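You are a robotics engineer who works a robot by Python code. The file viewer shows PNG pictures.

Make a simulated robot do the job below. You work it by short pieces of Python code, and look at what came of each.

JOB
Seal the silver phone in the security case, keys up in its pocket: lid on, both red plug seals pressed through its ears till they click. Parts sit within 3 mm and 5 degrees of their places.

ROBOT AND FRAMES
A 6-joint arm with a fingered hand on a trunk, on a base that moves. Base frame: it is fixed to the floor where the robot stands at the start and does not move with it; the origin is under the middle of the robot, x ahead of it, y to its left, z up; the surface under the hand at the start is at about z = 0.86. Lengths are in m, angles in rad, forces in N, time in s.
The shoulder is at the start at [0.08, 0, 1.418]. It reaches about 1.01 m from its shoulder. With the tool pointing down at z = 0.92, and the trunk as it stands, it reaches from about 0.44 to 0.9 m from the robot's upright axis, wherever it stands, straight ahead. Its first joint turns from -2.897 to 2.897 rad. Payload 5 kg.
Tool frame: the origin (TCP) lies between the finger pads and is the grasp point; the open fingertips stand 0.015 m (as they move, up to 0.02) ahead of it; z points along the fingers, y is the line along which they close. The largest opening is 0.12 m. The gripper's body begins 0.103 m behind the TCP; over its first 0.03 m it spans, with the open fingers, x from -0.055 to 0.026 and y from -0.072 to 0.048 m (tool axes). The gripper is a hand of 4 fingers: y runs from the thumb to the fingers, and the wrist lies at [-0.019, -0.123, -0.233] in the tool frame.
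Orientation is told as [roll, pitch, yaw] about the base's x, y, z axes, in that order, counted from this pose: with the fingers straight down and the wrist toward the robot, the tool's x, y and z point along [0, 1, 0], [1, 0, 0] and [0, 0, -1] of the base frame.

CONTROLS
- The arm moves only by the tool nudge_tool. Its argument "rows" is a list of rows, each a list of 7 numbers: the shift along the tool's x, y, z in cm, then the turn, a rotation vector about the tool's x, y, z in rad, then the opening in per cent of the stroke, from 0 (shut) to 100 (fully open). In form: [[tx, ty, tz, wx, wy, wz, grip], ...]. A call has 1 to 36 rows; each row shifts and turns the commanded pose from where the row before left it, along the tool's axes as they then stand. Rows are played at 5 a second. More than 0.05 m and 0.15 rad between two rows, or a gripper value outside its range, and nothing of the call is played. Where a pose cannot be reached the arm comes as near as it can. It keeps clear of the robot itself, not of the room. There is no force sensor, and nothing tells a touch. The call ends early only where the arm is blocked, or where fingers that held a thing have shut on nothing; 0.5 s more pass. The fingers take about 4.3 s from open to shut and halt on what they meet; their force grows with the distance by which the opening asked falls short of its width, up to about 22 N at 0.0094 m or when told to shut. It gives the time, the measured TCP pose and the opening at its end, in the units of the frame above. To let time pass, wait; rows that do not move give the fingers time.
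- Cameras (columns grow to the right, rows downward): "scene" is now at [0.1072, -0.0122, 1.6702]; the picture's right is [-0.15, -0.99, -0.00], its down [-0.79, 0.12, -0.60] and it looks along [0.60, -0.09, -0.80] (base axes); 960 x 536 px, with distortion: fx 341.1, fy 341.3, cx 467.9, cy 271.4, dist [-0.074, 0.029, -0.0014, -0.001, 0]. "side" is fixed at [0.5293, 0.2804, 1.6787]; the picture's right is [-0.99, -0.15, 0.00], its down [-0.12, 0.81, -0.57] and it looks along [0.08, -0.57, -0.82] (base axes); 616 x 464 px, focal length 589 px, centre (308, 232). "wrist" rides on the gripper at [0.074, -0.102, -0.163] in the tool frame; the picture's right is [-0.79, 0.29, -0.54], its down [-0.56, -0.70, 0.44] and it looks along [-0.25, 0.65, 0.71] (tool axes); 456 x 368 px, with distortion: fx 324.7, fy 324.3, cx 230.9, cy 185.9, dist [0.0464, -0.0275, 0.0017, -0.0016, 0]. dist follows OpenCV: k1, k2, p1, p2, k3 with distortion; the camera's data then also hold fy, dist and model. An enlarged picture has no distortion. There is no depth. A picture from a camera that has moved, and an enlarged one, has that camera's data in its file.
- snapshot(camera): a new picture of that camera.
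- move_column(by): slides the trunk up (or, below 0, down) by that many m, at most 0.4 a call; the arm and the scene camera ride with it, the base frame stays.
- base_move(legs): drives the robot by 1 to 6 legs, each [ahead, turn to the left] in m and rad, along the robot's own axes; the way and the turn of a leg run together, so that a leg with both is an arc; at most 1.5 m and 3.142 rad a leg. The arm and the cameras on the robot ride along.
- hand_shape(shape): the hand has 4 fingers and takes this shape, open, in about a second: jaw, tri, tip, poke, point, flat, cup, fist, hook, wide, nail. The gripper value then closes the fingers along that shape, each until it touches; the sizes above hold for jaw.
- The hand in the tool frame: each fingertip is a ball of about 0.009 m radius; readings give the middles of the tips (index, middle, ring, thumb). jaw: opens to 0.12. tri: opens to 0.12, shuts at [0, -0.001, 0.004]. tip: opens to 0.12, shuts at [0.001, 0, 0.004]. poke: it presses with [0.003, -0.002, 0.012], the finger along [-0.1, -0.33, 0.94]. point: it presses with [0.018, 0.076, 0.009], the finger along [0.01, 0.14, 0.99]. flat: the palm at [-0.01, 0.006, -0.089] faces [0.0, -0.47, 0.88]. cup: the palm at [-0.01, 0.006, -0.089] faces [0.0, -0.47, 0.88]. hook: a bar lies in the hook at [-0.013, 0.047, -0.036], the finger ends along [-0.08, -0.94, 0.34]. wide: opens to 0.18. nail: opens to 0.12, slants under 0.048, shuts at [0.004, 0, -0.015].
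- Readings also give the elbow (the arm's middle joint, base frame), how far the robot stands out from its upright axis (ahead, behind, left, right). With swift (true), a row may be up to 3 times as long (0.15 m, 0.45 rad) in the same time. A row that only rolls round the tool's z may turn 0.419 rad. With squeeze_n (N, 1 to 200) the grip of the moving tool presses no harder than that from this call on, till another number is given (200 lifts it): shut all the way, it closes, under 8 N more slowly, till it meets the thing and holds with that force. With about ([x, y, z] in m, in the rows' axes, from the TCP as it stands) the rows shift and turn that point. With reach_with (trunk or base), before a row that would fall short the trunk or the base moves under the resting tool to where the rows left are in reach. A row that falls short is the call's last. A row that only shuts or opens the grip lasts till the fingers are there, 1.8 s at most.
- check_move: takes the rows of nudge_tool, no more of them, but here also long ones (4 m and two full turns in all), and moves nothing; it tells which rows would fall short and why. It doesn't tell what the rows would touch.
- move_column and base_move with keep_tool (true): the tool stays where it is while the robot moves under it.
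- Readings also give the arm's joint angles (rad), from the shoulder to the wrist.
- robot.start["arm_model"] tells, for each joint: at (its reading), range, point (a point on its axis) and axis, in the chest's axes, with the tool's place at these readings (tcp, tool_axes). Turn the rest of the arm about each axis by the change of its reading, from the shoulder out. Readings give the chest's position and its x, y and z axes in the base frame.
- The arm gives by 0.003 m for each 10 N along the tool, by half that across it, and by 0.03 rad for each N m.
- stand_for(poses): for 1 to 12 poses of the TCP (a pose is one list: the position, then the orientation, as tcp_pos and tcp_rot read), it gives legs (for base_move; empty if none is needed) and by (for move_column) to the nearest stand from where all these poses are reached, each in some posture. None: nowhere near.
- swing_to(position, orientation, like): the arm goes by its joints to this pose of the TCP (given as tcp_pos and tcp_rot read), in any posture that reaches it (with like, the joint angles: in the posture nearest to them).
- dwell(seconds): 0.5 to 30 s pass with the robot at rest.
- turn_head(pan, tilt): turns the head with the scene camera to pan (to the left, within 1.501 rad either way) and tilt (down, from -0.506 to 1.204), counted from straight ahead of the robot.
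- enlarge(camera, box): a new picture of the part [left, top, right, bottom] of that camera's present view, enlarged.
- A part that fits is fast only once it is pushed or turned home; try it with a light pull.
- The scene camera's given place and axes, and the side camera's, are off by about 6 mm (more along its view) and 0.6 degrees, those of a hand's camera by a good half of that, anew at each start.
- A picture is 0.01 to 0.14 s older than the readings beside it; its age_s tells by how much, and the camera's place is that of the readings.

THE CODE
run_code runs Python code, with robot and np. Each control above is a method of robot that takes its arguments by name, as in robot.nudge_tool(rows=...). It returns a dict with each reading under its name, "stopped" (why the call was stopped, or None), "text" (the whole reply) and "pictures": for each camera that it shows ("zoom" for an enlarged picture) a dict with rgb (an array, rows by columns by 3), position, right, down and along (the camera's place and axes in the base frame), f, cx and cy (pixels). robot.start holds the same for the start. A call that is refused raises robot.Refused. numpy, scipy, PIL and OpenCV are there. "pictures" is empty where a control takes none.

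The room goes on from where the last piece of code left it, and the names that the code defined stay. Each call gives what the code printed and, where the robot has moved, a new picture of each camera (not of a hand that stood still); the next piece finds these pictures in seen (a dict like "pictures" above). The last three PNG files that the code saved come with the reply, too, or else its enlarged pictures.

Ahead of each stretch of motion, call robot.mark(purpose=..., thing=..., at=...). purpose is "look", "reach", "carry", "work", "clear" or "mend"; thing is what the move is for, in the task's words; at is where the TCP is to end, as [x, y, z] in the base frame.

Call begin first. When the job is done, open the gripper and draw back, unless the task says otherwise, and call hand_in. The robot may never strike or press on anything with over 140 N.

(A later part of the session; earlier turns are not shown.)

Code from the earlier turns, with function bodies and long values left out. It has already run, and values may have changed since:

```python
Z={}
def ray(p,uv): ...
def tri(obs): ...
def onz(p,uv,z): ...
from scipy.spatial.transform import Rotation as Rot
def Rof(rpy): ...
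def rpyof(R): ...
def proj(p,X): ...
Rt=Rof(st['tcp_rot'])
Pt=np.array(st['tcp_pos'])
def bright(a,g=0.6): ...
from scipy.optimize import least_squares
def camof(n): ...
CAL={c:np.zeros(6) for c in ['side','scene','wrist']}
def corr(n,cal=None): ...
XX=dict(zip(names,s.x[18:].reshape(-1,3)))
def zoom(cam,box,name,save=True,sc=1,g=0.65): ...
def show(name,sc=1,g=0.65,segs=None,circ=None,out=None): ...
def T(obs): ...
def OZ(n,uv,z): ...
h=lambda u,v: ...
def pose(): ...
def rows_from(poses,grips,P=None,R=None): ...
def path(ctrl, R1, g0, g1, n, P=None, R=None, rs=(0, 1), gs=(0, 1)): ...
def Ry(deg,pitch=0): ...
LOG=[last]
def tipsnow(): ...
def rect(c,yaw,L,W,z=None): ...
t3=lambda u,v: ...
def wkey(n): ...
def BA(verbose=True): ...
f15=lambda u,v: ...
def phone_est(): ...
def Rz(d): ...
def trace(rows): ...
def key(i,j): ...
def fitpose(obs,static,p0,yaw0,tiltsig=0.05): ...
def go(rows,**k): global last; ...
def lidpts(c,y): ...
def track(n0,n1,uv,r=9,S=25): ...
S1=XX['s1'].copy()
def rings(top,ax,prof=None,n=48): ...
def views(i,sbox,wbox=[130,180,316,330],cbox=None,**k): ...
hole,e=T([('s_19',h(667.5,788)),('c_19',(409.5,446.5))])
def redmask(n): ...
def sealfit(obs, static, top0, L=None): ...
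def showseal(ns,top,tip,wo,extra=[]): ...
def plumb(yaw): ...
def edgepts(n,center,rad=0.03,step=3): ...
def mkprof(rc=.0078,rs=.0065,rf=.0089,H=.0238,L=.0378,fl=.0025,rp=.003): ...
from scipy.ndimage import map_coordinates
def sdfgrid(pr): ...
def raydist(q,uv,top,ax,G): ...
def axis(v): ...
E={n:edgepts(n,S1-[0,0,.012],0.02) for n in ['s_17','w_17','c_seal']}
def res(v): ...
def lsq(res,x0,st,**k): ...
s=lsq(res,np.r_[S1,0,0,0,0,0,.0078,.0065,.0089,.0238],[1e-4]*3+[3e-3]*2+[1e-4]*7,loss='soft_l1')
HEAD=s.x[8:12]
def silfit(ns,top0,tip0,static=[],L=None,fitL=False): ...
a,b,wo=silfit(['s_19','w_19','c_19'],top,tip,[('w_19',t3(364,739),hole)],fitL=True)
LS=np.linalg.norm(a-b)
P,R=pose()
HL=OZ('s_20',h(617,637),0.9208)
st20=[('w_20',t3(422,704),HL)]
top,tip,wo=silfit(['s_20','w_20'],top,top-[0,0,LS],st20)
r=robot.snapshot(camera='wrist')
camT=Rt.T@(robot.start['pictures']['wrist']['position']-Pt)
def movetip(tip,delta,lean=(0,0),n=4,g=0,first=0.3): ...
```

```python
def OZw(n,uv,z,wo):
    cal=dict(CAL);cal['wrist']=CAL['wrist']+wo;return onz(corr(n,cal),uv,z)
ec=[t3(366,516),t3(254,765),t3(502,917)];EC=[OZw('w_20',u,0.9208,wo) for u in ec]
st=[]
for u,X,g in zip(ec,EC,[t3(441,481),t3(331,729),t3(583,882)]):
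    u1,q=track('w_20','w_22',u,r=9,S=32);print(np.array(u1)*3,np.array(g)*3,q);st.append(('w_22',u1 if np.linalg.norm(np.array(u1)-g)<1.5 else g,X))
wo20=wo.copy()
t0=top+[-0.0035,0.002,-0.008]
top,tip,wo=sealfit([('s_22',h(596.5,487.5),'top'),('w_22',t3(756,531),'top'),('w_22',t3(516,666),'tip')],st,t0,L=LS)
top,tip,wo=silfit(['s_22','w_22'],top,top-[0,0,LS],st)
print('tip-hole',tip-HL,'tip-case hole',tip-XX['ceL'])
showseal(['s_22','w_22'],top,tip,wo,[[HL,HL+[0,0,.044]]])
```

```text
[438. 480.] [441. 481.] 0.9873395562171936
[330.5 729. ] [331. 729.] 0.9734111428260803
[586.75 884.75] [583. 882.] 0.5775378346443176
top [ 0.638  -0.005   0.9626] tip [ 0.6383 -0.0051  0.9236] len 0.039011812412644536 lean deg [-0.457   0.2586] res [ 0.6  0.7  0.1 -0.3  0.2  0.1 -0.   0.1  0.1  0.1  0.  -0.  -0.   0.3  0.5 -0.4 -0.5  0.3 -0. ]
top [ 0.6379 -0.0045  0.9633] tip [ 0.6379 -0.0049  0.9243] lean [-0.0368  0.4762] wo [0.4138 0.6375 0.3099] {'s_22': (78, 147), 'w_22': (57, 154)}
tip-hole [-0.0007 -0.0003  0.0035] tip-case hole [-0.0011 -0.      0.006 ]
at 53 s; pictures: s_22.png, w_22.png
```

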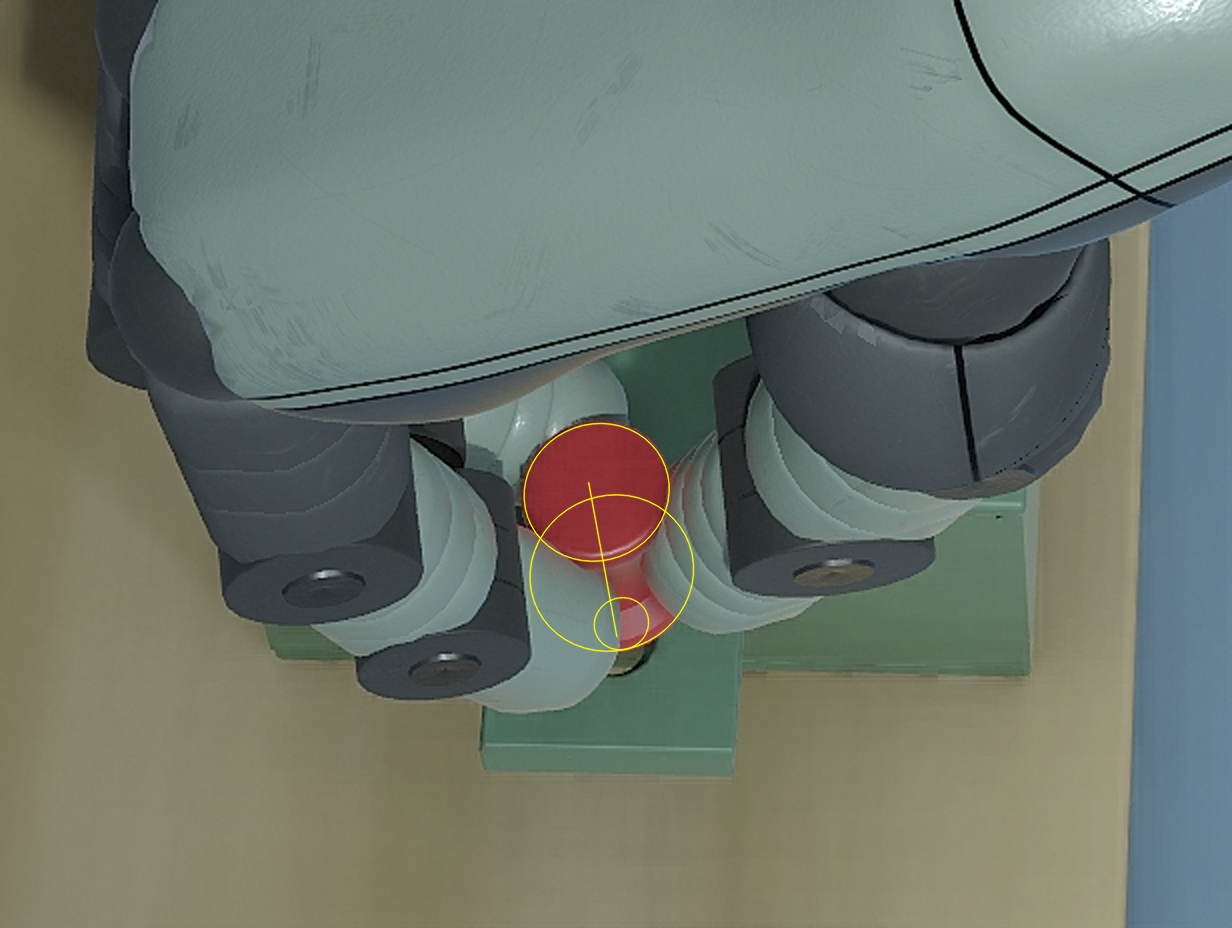

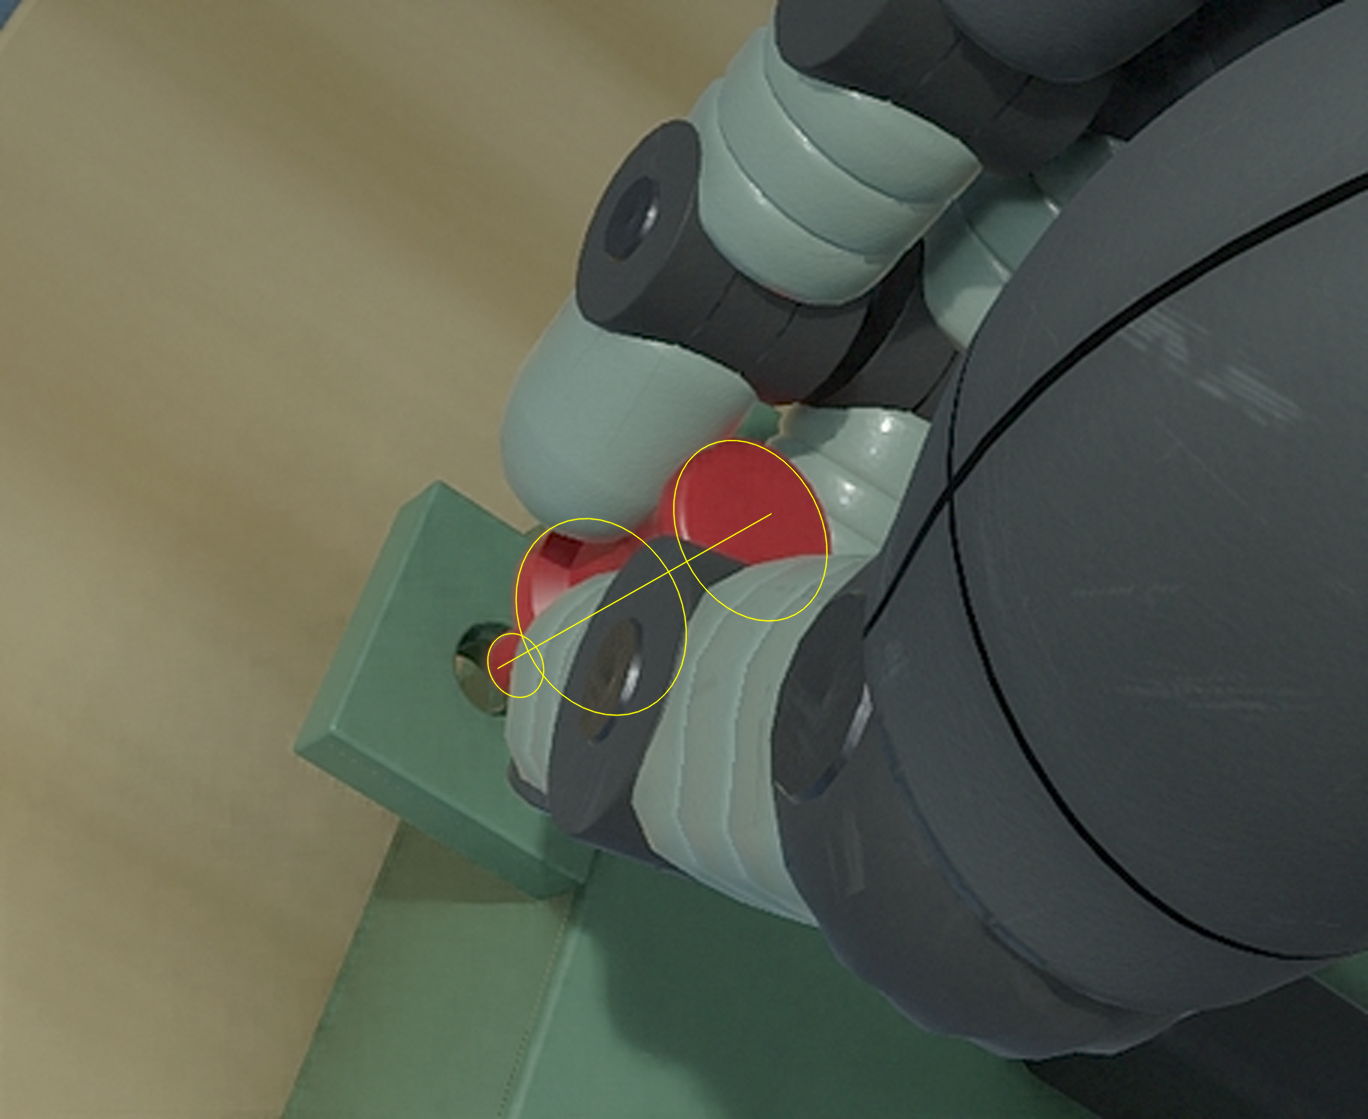

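```python
movetip(tip,np.array([0.0009,0.0003,-0.009]),n=6,first=0.05)
views(23,[200,325,303,402])
def remeasure(i,j,dz,hole,stn=2):
    global st,top,tip,wo
    st2=[]
    for n,u,X in st[:stn]:
        u1,q=track(n,f'w_{j}',u,r=9,S=34);st2.append((f'w_{j}',u1,X));print(np.array(u1)*3,round(q,2))
    st=st2
    u0=proj(corr(f's_{i}'),top)[0][0];u1,q=track(f's_{i}',f's_{j}',u0,r=34,S=30)
    t0=OZ(f's_{j}',u1,top[2]+dz)
    top,tip,wo=silfit([f's_{j}',f'w_{j}'],t0,t0+tip-top,st)
    print('tip-hole',tip-hole,'flange gap',top[2]-HEAD[3]-hole[2])
    showseal([f's_{j}',f'w_{j}'],top,tip,wo)
remeasure(22,23,LOG[-1]['tcp_pos'][2]-LOG[-2]['tcp_pos'][2],HL)
```

```text
{'stopped': None, 't': 54.8, 'tcp_pos': [0.6355, -0.0038, 0.9503], 'tcp_rot': [-0.029, -0.05, 0.123], 'width': 0.0014, 'fingertips': [[0.0112, 0.0088, 0.0052], [-0.0115, 0.0094, 0.0048], [-0.0323, -0.0045, -0.0776], [0.0005, -0.0108, 0.003]], 'joint angles': [0.077, 0.197, 0.0, 1.943, 0.105, -1.45, -0.185], 'chest position': [0.0008, 0.0012, 1.4186]}
[481.5 459. ] 0.94
[374.75 713.25] 0.95
top [ 0.6385 -0.0038  0.955 ] tip [ 0.6388 -0.0048  0.916 ] lean [-0.4419  1.432 ] wo [ 0.0952  0.3174 -0.3294] {'s_23': (77, 147), 'w_23': (46, 143)}
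tip-hole [ 0.0002 -0.0002 -0.0048] flange gap 0.010263095966152713
at 55 s; pictures: scene, wrist, side, s_23.png, w_23.png
```

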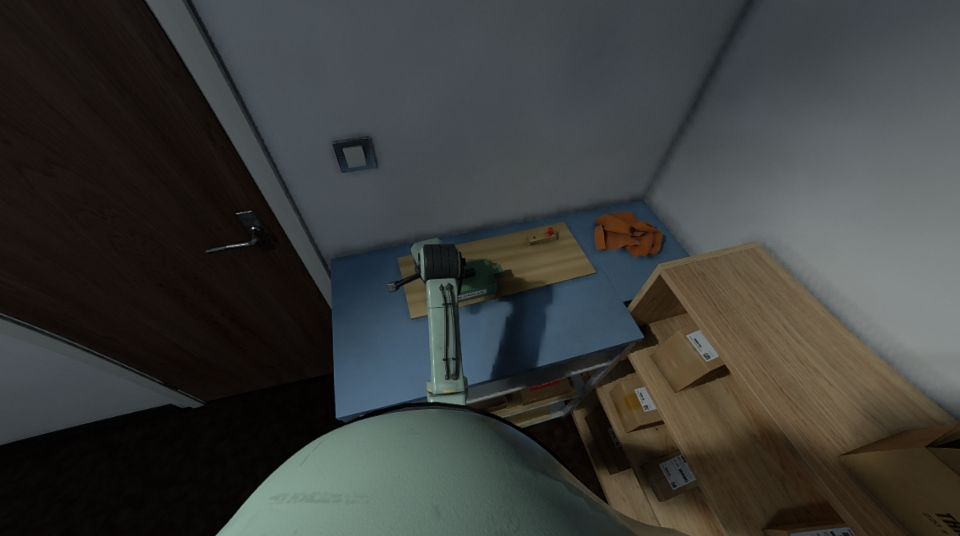

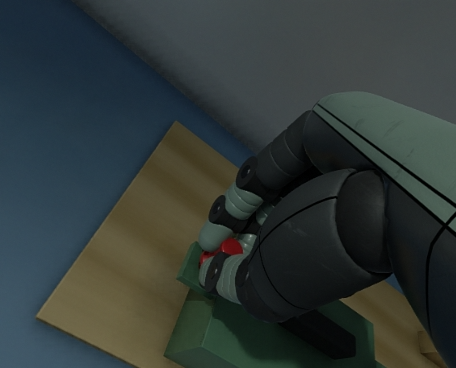

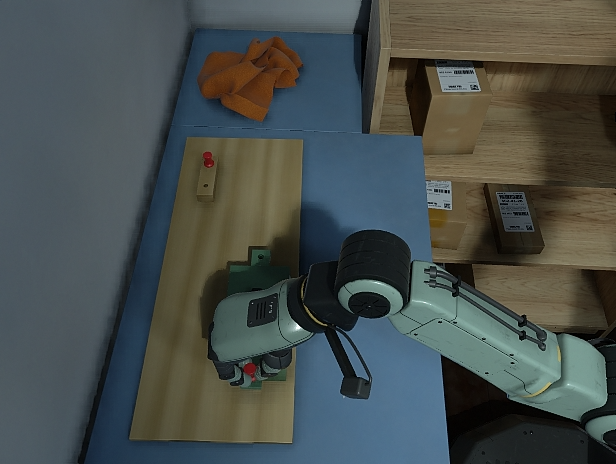

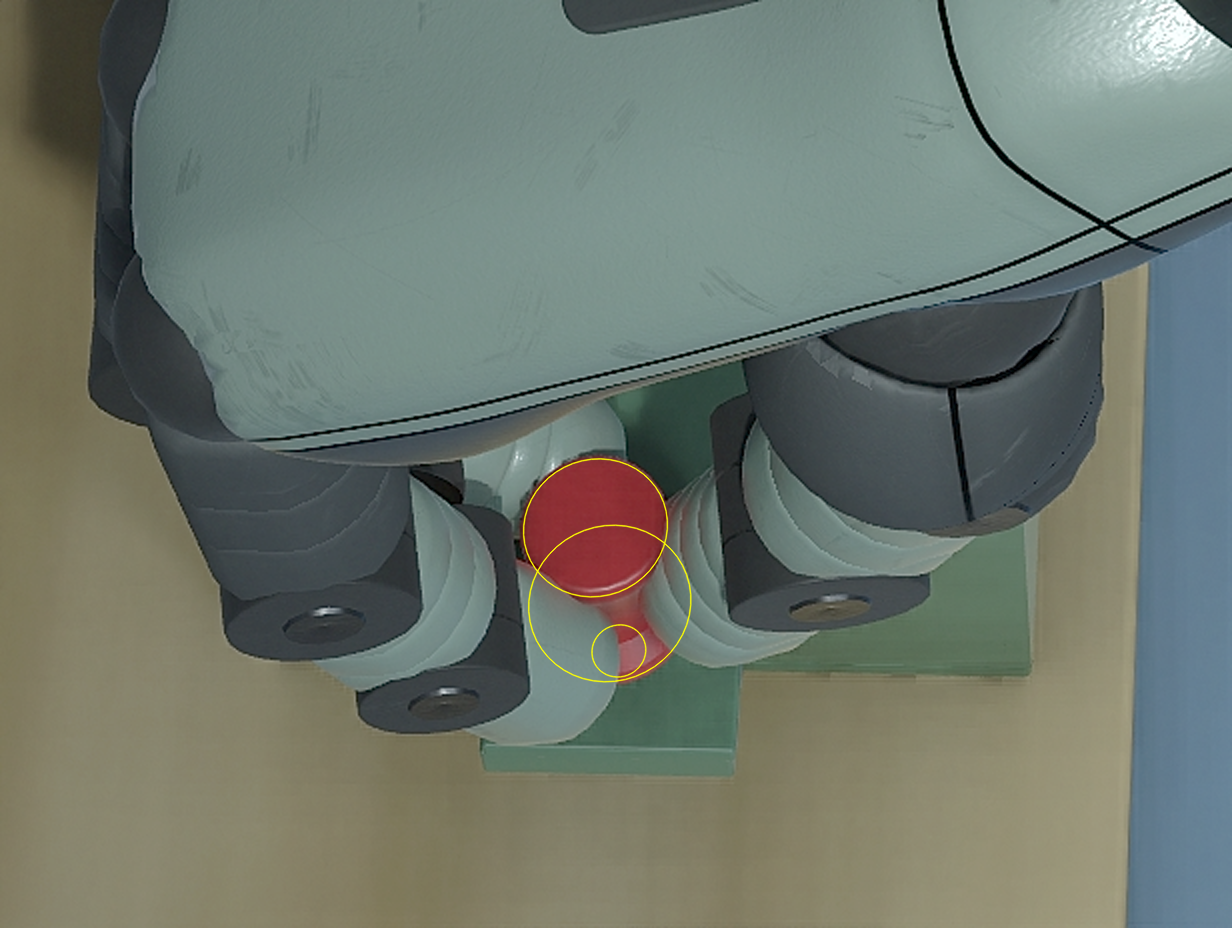

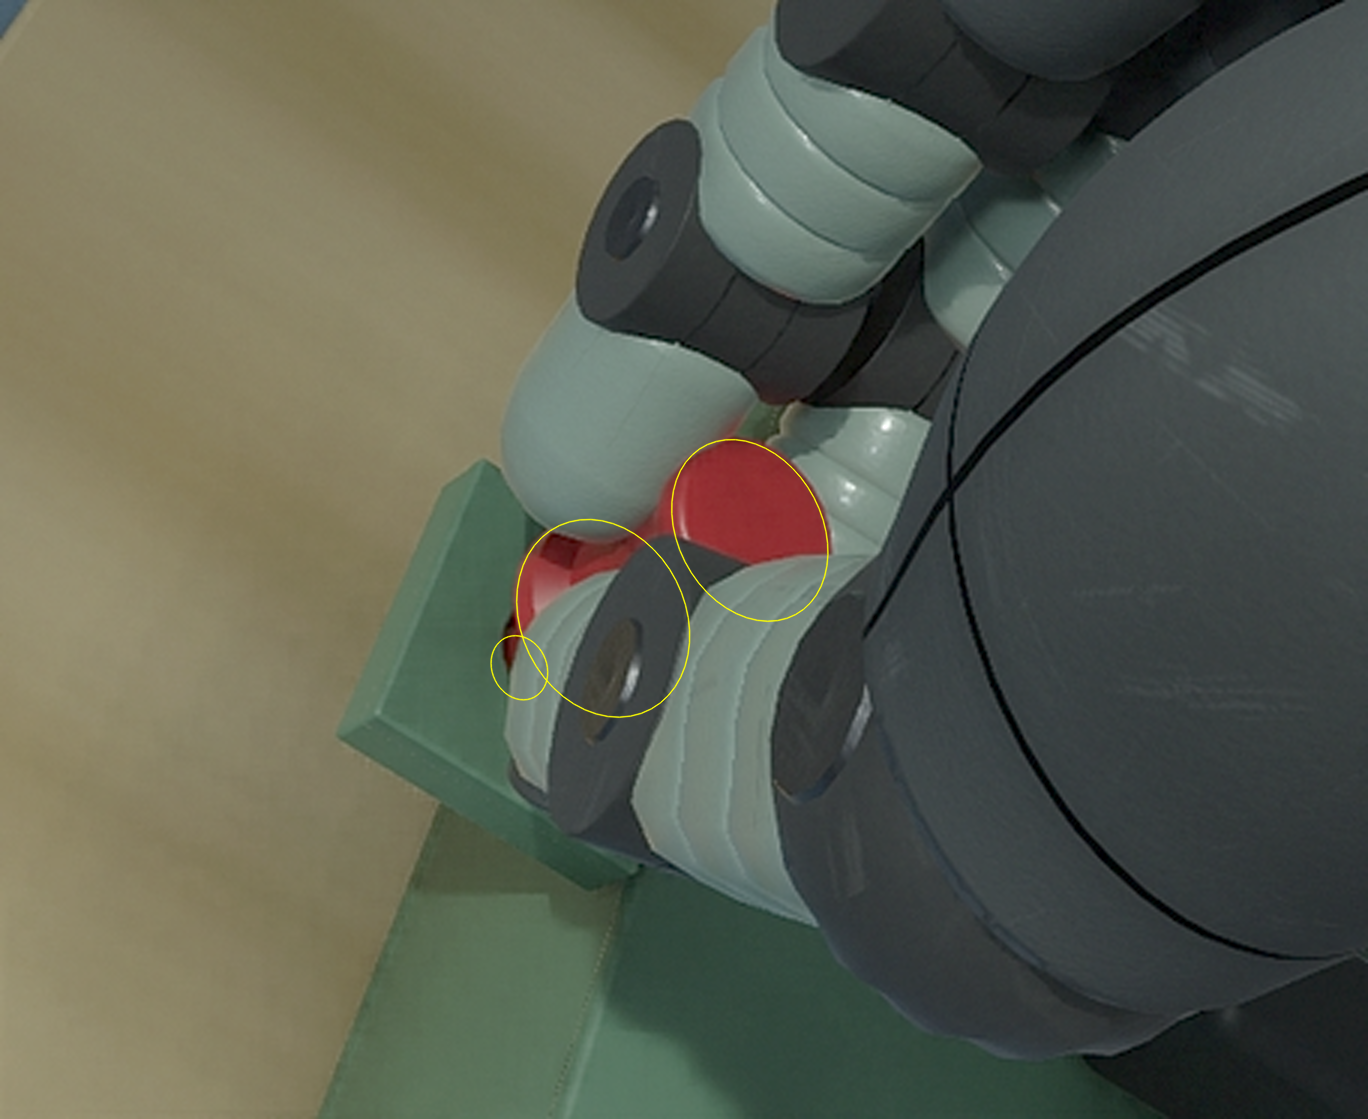

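```python
robot.mark(purpose='work',thing='first red plug seal',at=[0.636,-0.004,0.939])
P,R=pose()
go(path([P+[0,-0.0003,-0.0125]],R,0,0,6),squeeze_n=16)
views(24,[200,325,303,402])
st=st[1:2]
remeasure(23,24,LOG[-1]['tcp_pos'][2]-LOG[-2]['tcp_pos'][2],HL)
```

```text
{'stopped': None, 't': 56.4, 'tcp_pos': [0.6364, -0.0044, 0.9382], 'tcp_rot': [-0.023, -0.049, 0.123], 'width': 0.0024, 'fingertips': [[0.0112, 0.0088, 0.0052], [-0.0115, 0.0094, 0.0048], [-0.0323, -0.0045, -0.0776], [0.0005, -0.0108, 0.003]], 'joint angles': [0.08, 0.187, 0.0, 1.922, 0.113, -1.421, -0.187], 'chest position': [0.0003, 0.0008, 1.4187]}
[418.25 681.75] 0.97
top [ 0.6398 -0.0043  0.946 ] tip [ 0.6378 -0.0054  0.907 ] lean [2.8411 1.6059] wo [-0.5173 -0.7346  0.1687] {'s_24': (72, 147), 'w_24': (47, 134)}
tip-hole [-0.0008 -0.0008 -0.0138] flange gap 0.0011679969702449444
at 56 s; pictures: scene, wrist, side, s_24.png, w_24.png
```

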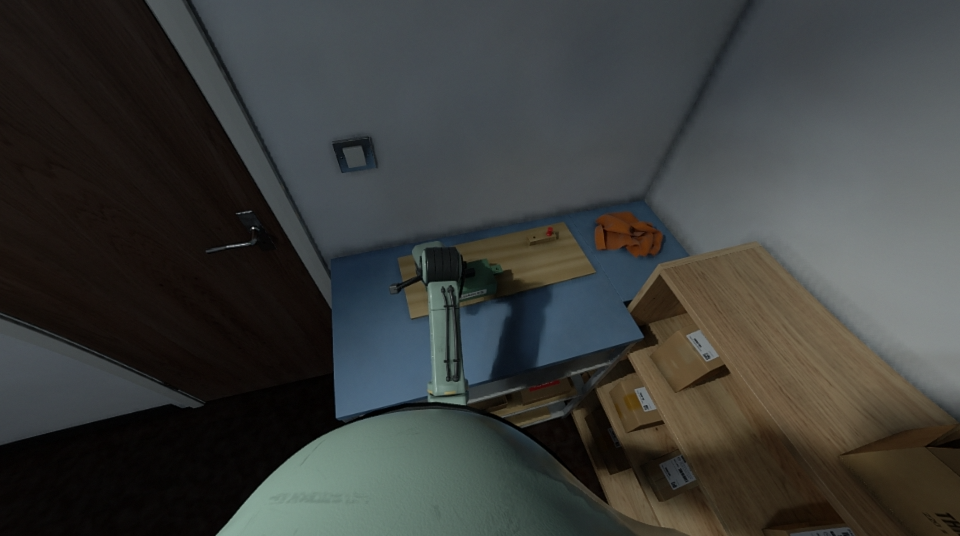

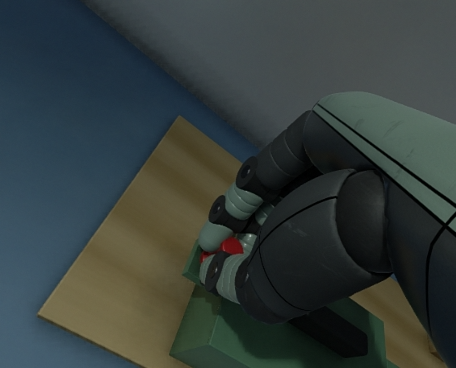

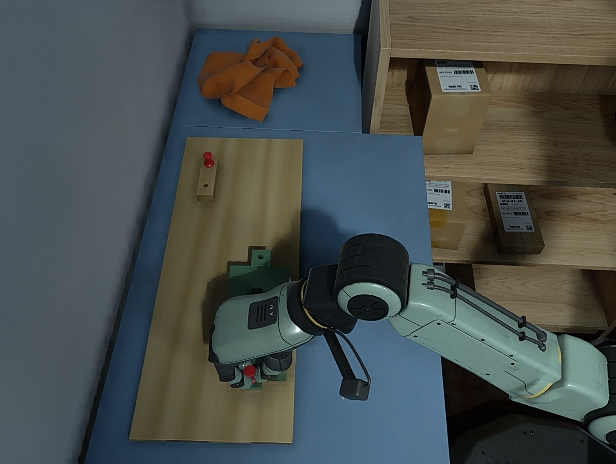

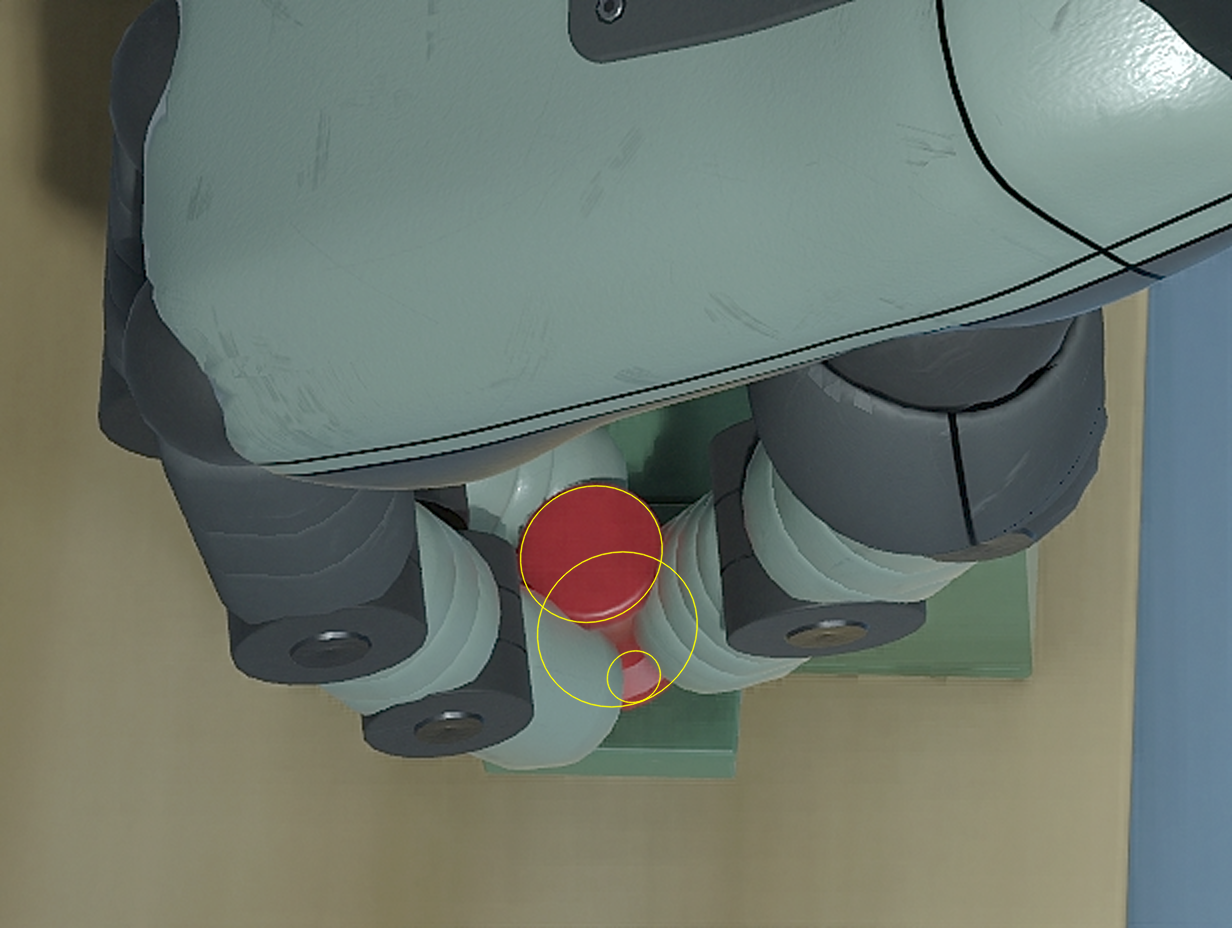

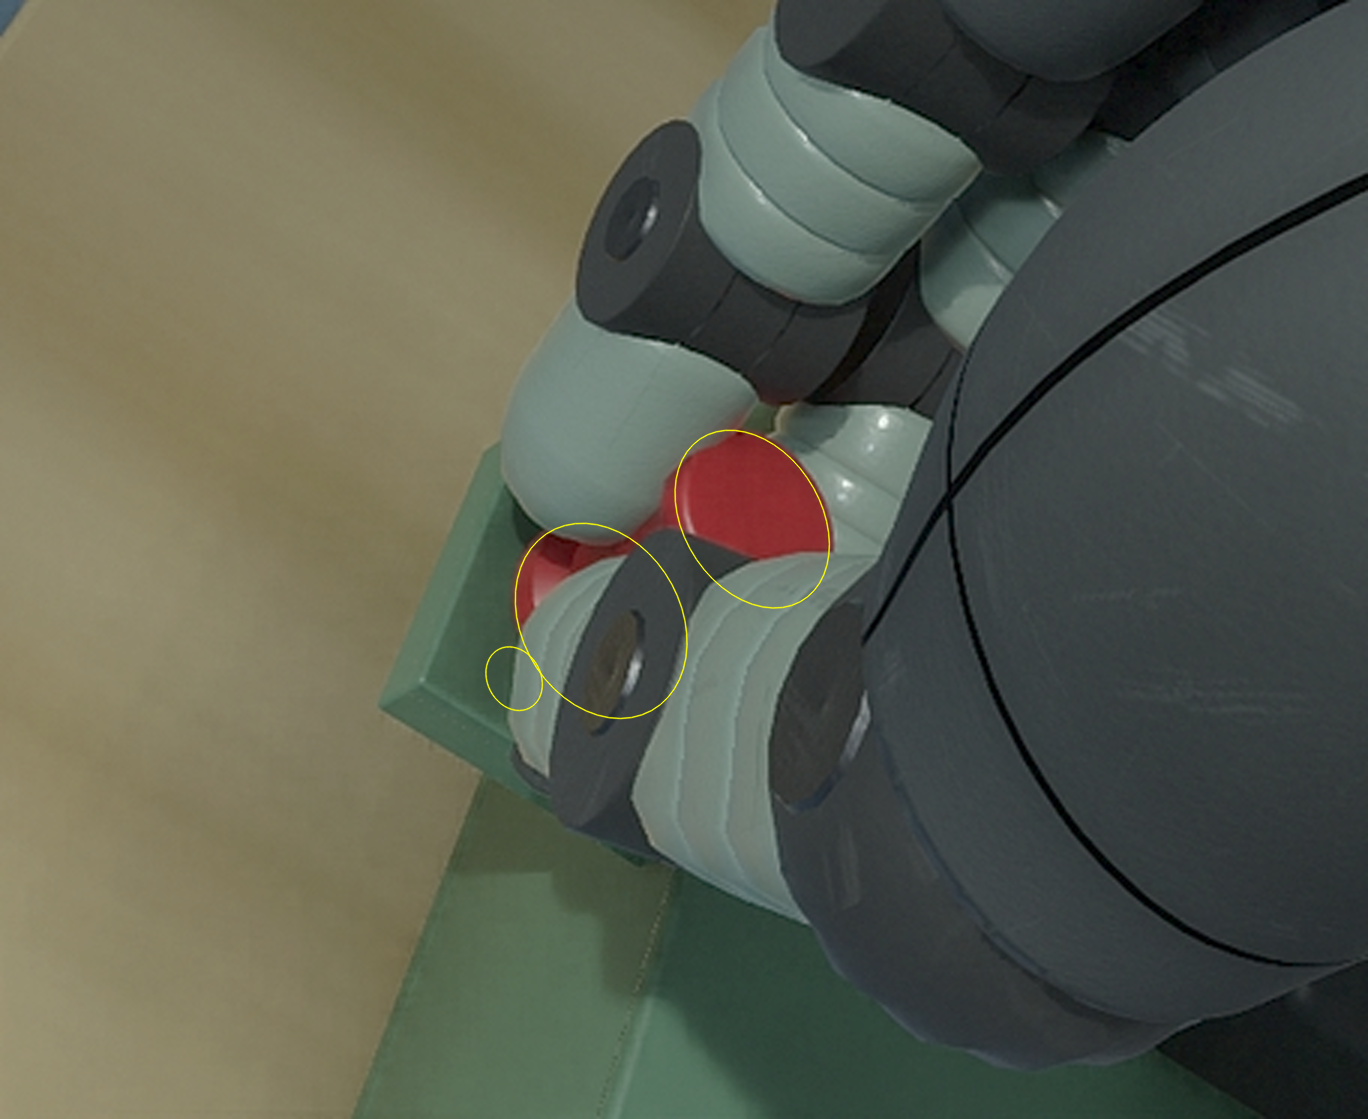

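```python
def casecheck(i):
    zoom('side',[175,235,335,395],f's_{i}b',save=False);zoom('scene',[415,250,513,305],f'c_{i}',save=False)
    for nm,n0,n1,u in [('side right ear','s_16b',f's_{i}b',h(649.5,125)),('side left bottom','s_16b',f's_{i}b',h(796,846)),('scene label','c_8',f'c_{i}',f15(985,615))]:
        u1,q=track(n0,n1,u,r=14,S=14);print(nm,np.array(u1)-u,round(q,2))
casecheck(24);show('c_24',1.5);show('s_24b',2)
```

```text
side right ear [0.   0.25] 0.97
side left bottom [0.  0.5] 0.99
scene label [-1.5  0.5] 0.98
at 56 s; pictures: c_24.png, s_24b.png
```

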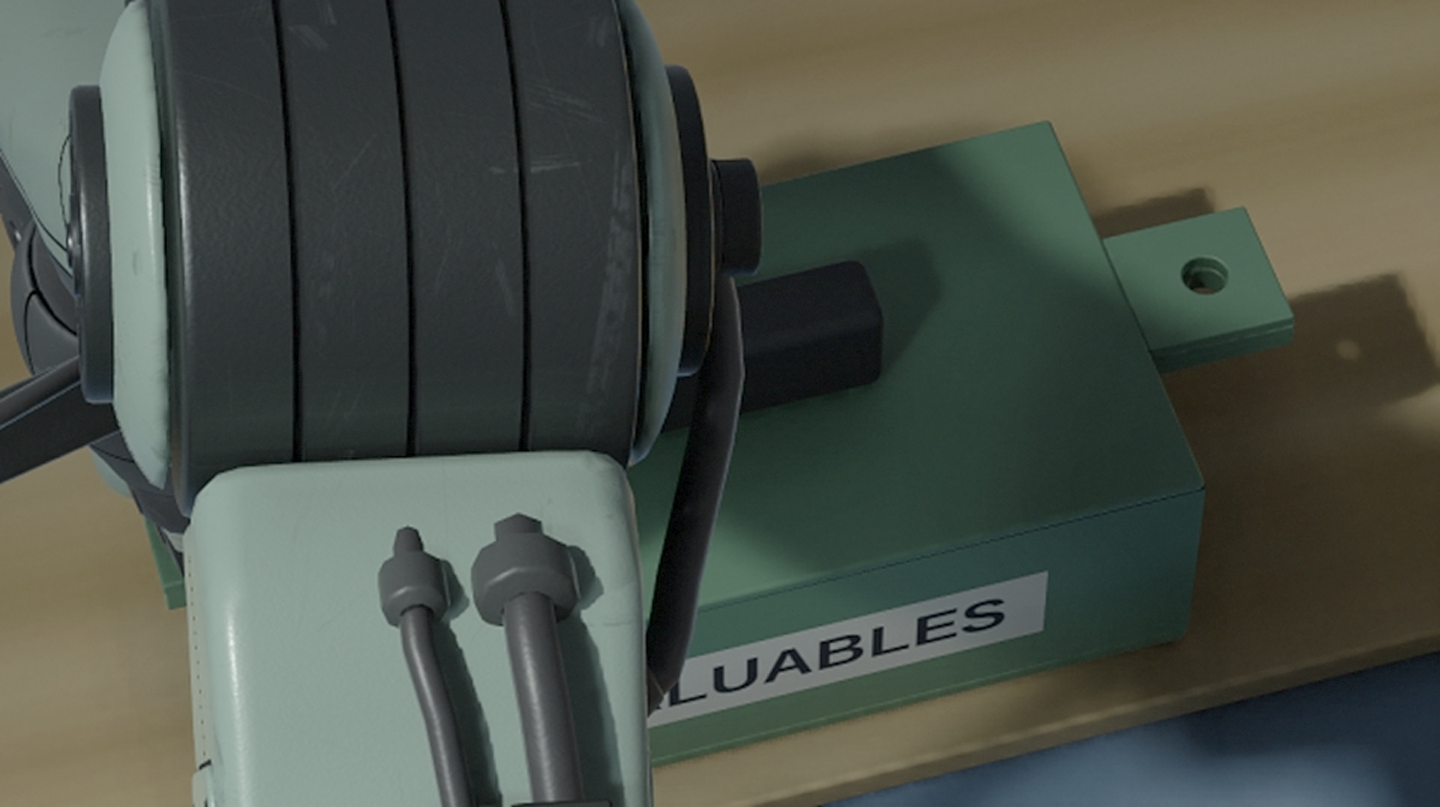

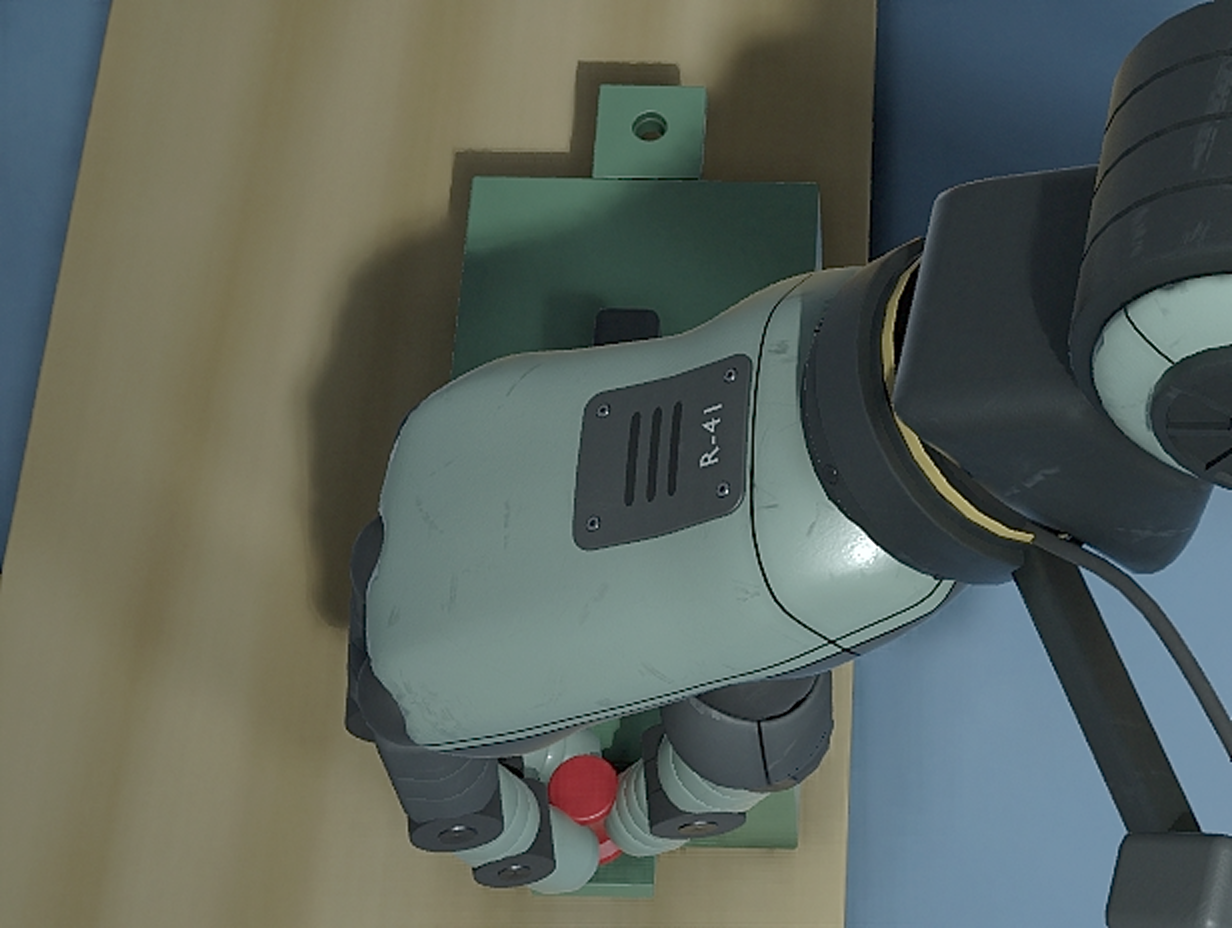

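```python
P,R=pose()
go(path([P+[-0.0007,0,-0.004]],R,0,0,3))
casecheck(25);show('c_25',1)
views(25,[200,325,303,402])
remeasure(24,25,-0.001,HL)
```

```text
{'stopped': None, 't': 57.1, 'tcp_pos': [0.6365, -0.0043, 0.9379], 'tcp_rot': [-0.023, -0.053, 0.124], 'width': 0.0025, 'fingertips': [[0.0114, 0.0082, 0.0039], [-0.0115, 0.0094, 0.0048], [-0.0323, -0.0045, -0.0776], [0.0005, -0.0108, 0.003]], 'joint angles': [0.08, 0.185, 0.0, 1.92, 0.113, -1.414, -0.187], 'chest position': [-0.0009, -0.0002, 1.4198]}
side right ear [0.  0.5] 0.98
side left bottom [0.25 0.5 ] 0.99
scene label [-2.25  0.  ] 0.99
[419.   683.25] 0.99
top [ 0.6397 -0.0042  0.9462] tip [ 0.6377 -0.0053  0.9073] lean [2.9443 1.6316] wo [ 1.0847 -0.5765  0.455 ] {'s_25': (72, 147), 'w_25': (46, 134)}
tip-hole [-0.001  -0.0007 -0.0135] flange gap 0.0014129236824902414
at 57 s; pictures: scene, wrist, side, c_25.png, s_25.png, w_25.png
```

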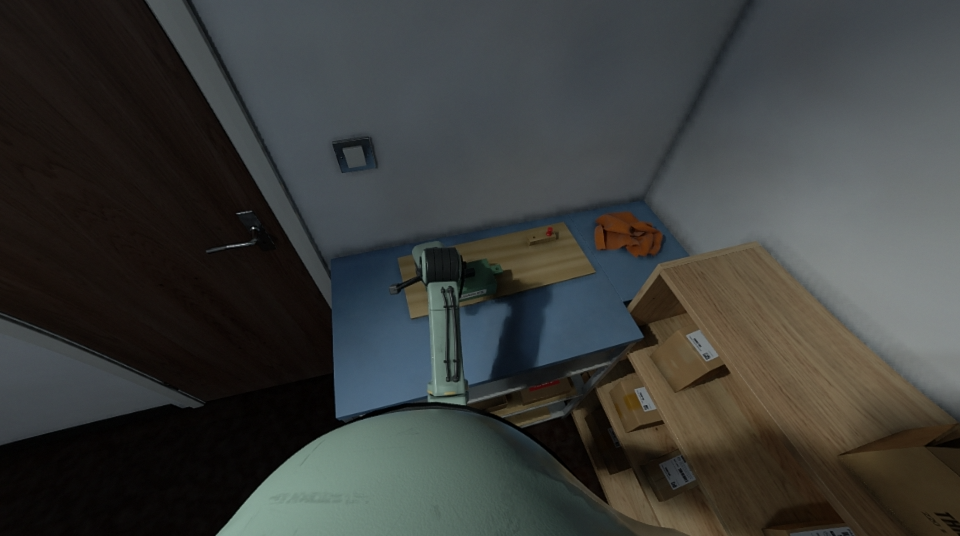

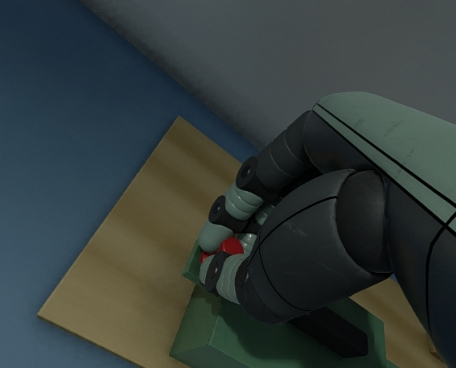

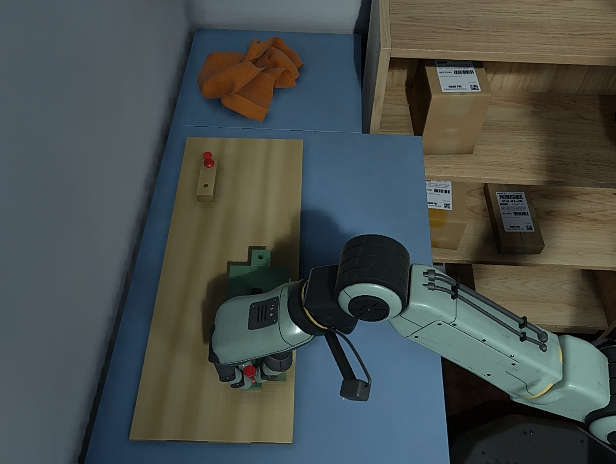

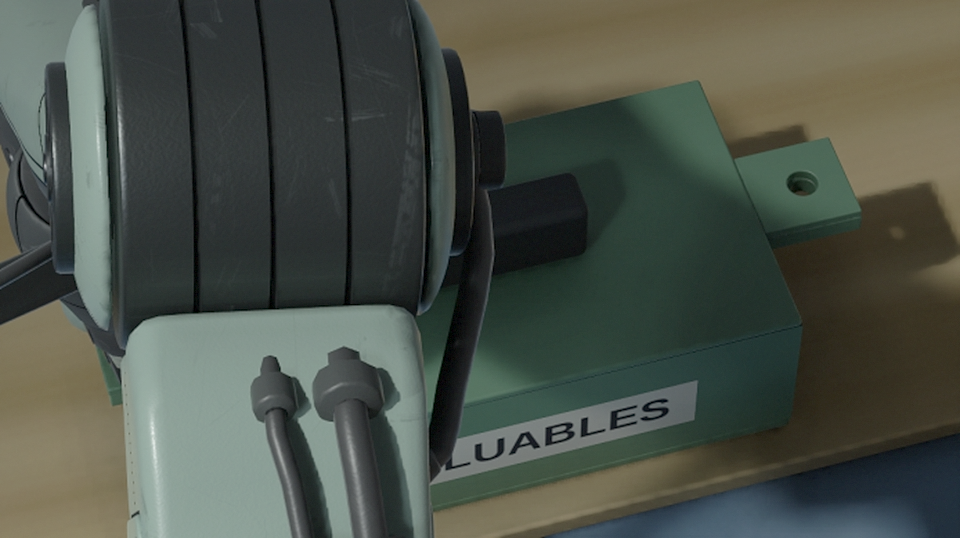

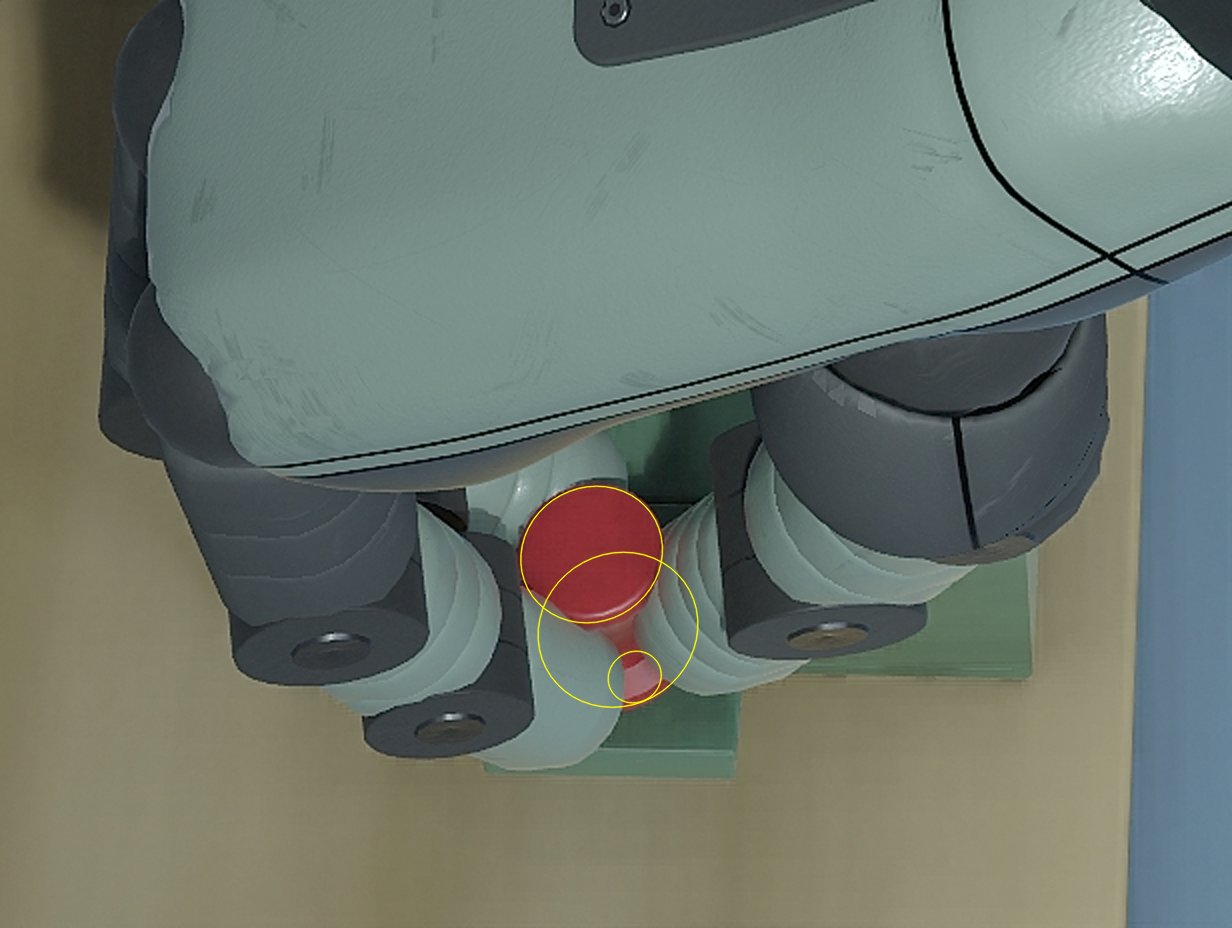

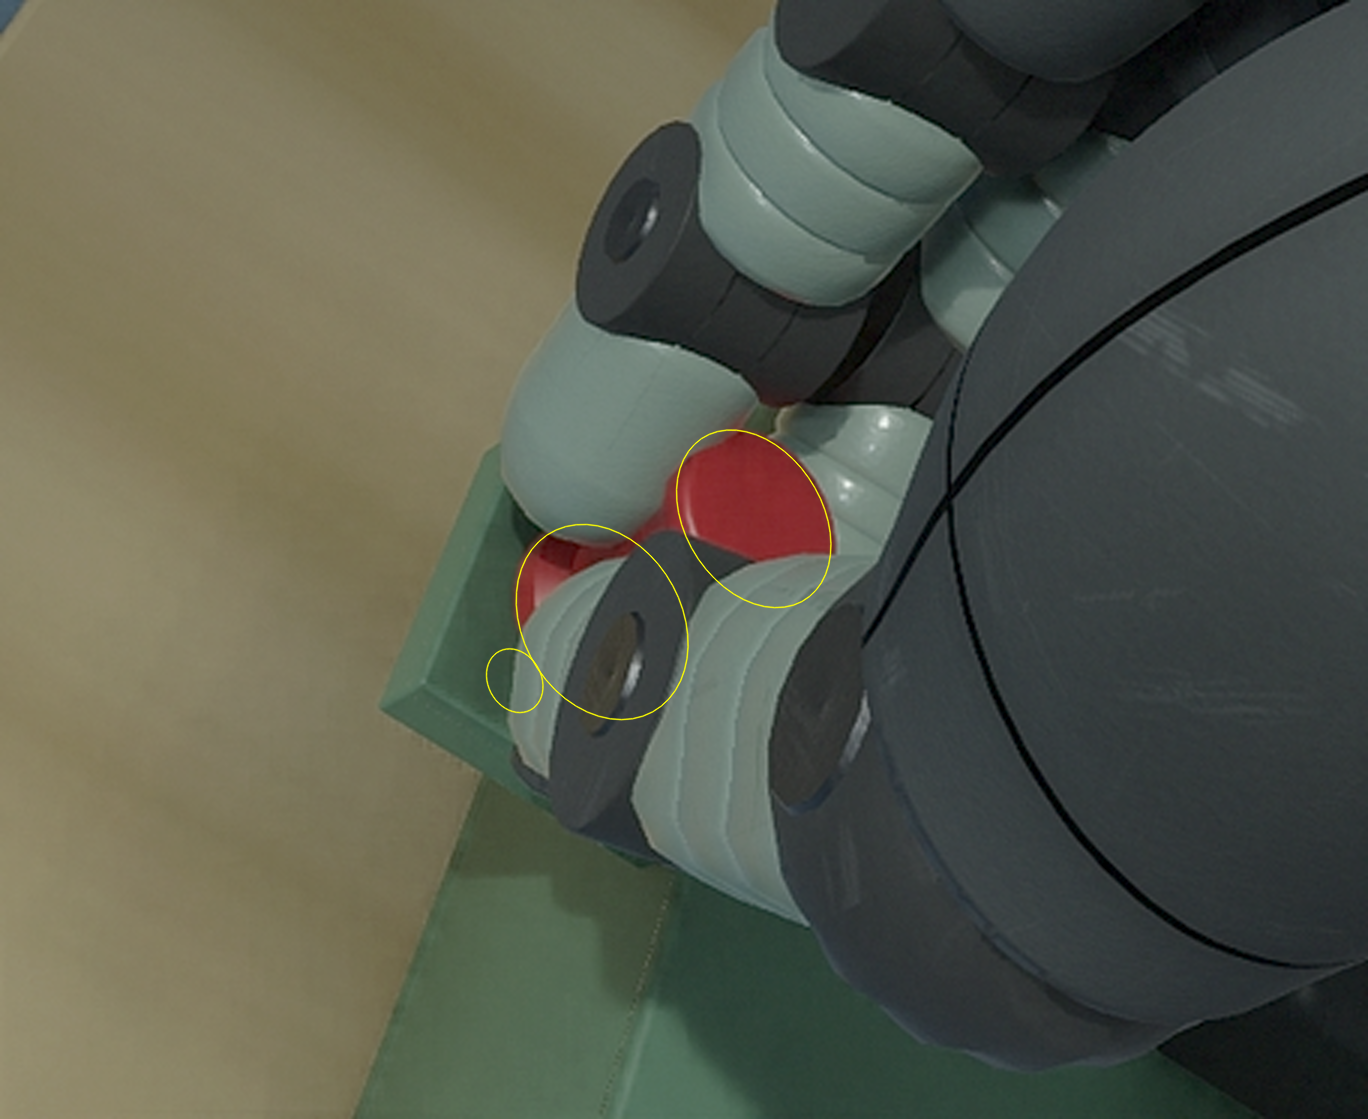

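```python
P,R=pose()
go(path([P+[0,0,0.0085]],R,0,0,5),squeeze_n=6)
casecheck(26);show('c_26',1)
views(26,[200,325,303,402])
remeasure(25,26,0.001,HL)
```

```text
{'stopped': None, 't': 58.4, 'tcp_pos': [0.6344, -0.0037, 0.9406], 'tcp_rot': [-0.022, -0.046, 0.121], 'width': 0.0011, 'fingertips': [[0.0121, 0.0086, 0.0048], [-0.0106, 0.0102, 0.005], [-0.0323, -0.0045, -0.0776], [0.0005, -0.0108, 0.003]], 'joint angles': [0.082, 0.187, 0.0, 1.927, 0.113, -1.429, -0.187], 'chest position': [0.0015, -0.0006, 1.4192]}
side right ear [0.  0.5] 0.96
side left bottom [0.5 0.5] 0.99
scene label [-1.75  1.25] 0.98
[412.25 672.75] 0.98
top [ 0.6387 -0.0041  0.9463] tip [ 0.6381 -0.0054  0.9074] lean [0.7935 1.8801] wo [0.2951 0.4083 0.0397] {'s_26': (77, 147), 'w_26': (49, 135)}
tip-hole [-0.0005 -0.0008 -0.0134] flange gap 0.0015641257592309277
at 58 s; pictures: scene, wrist, side, c_26.png, s_26.png, w_26.png
```

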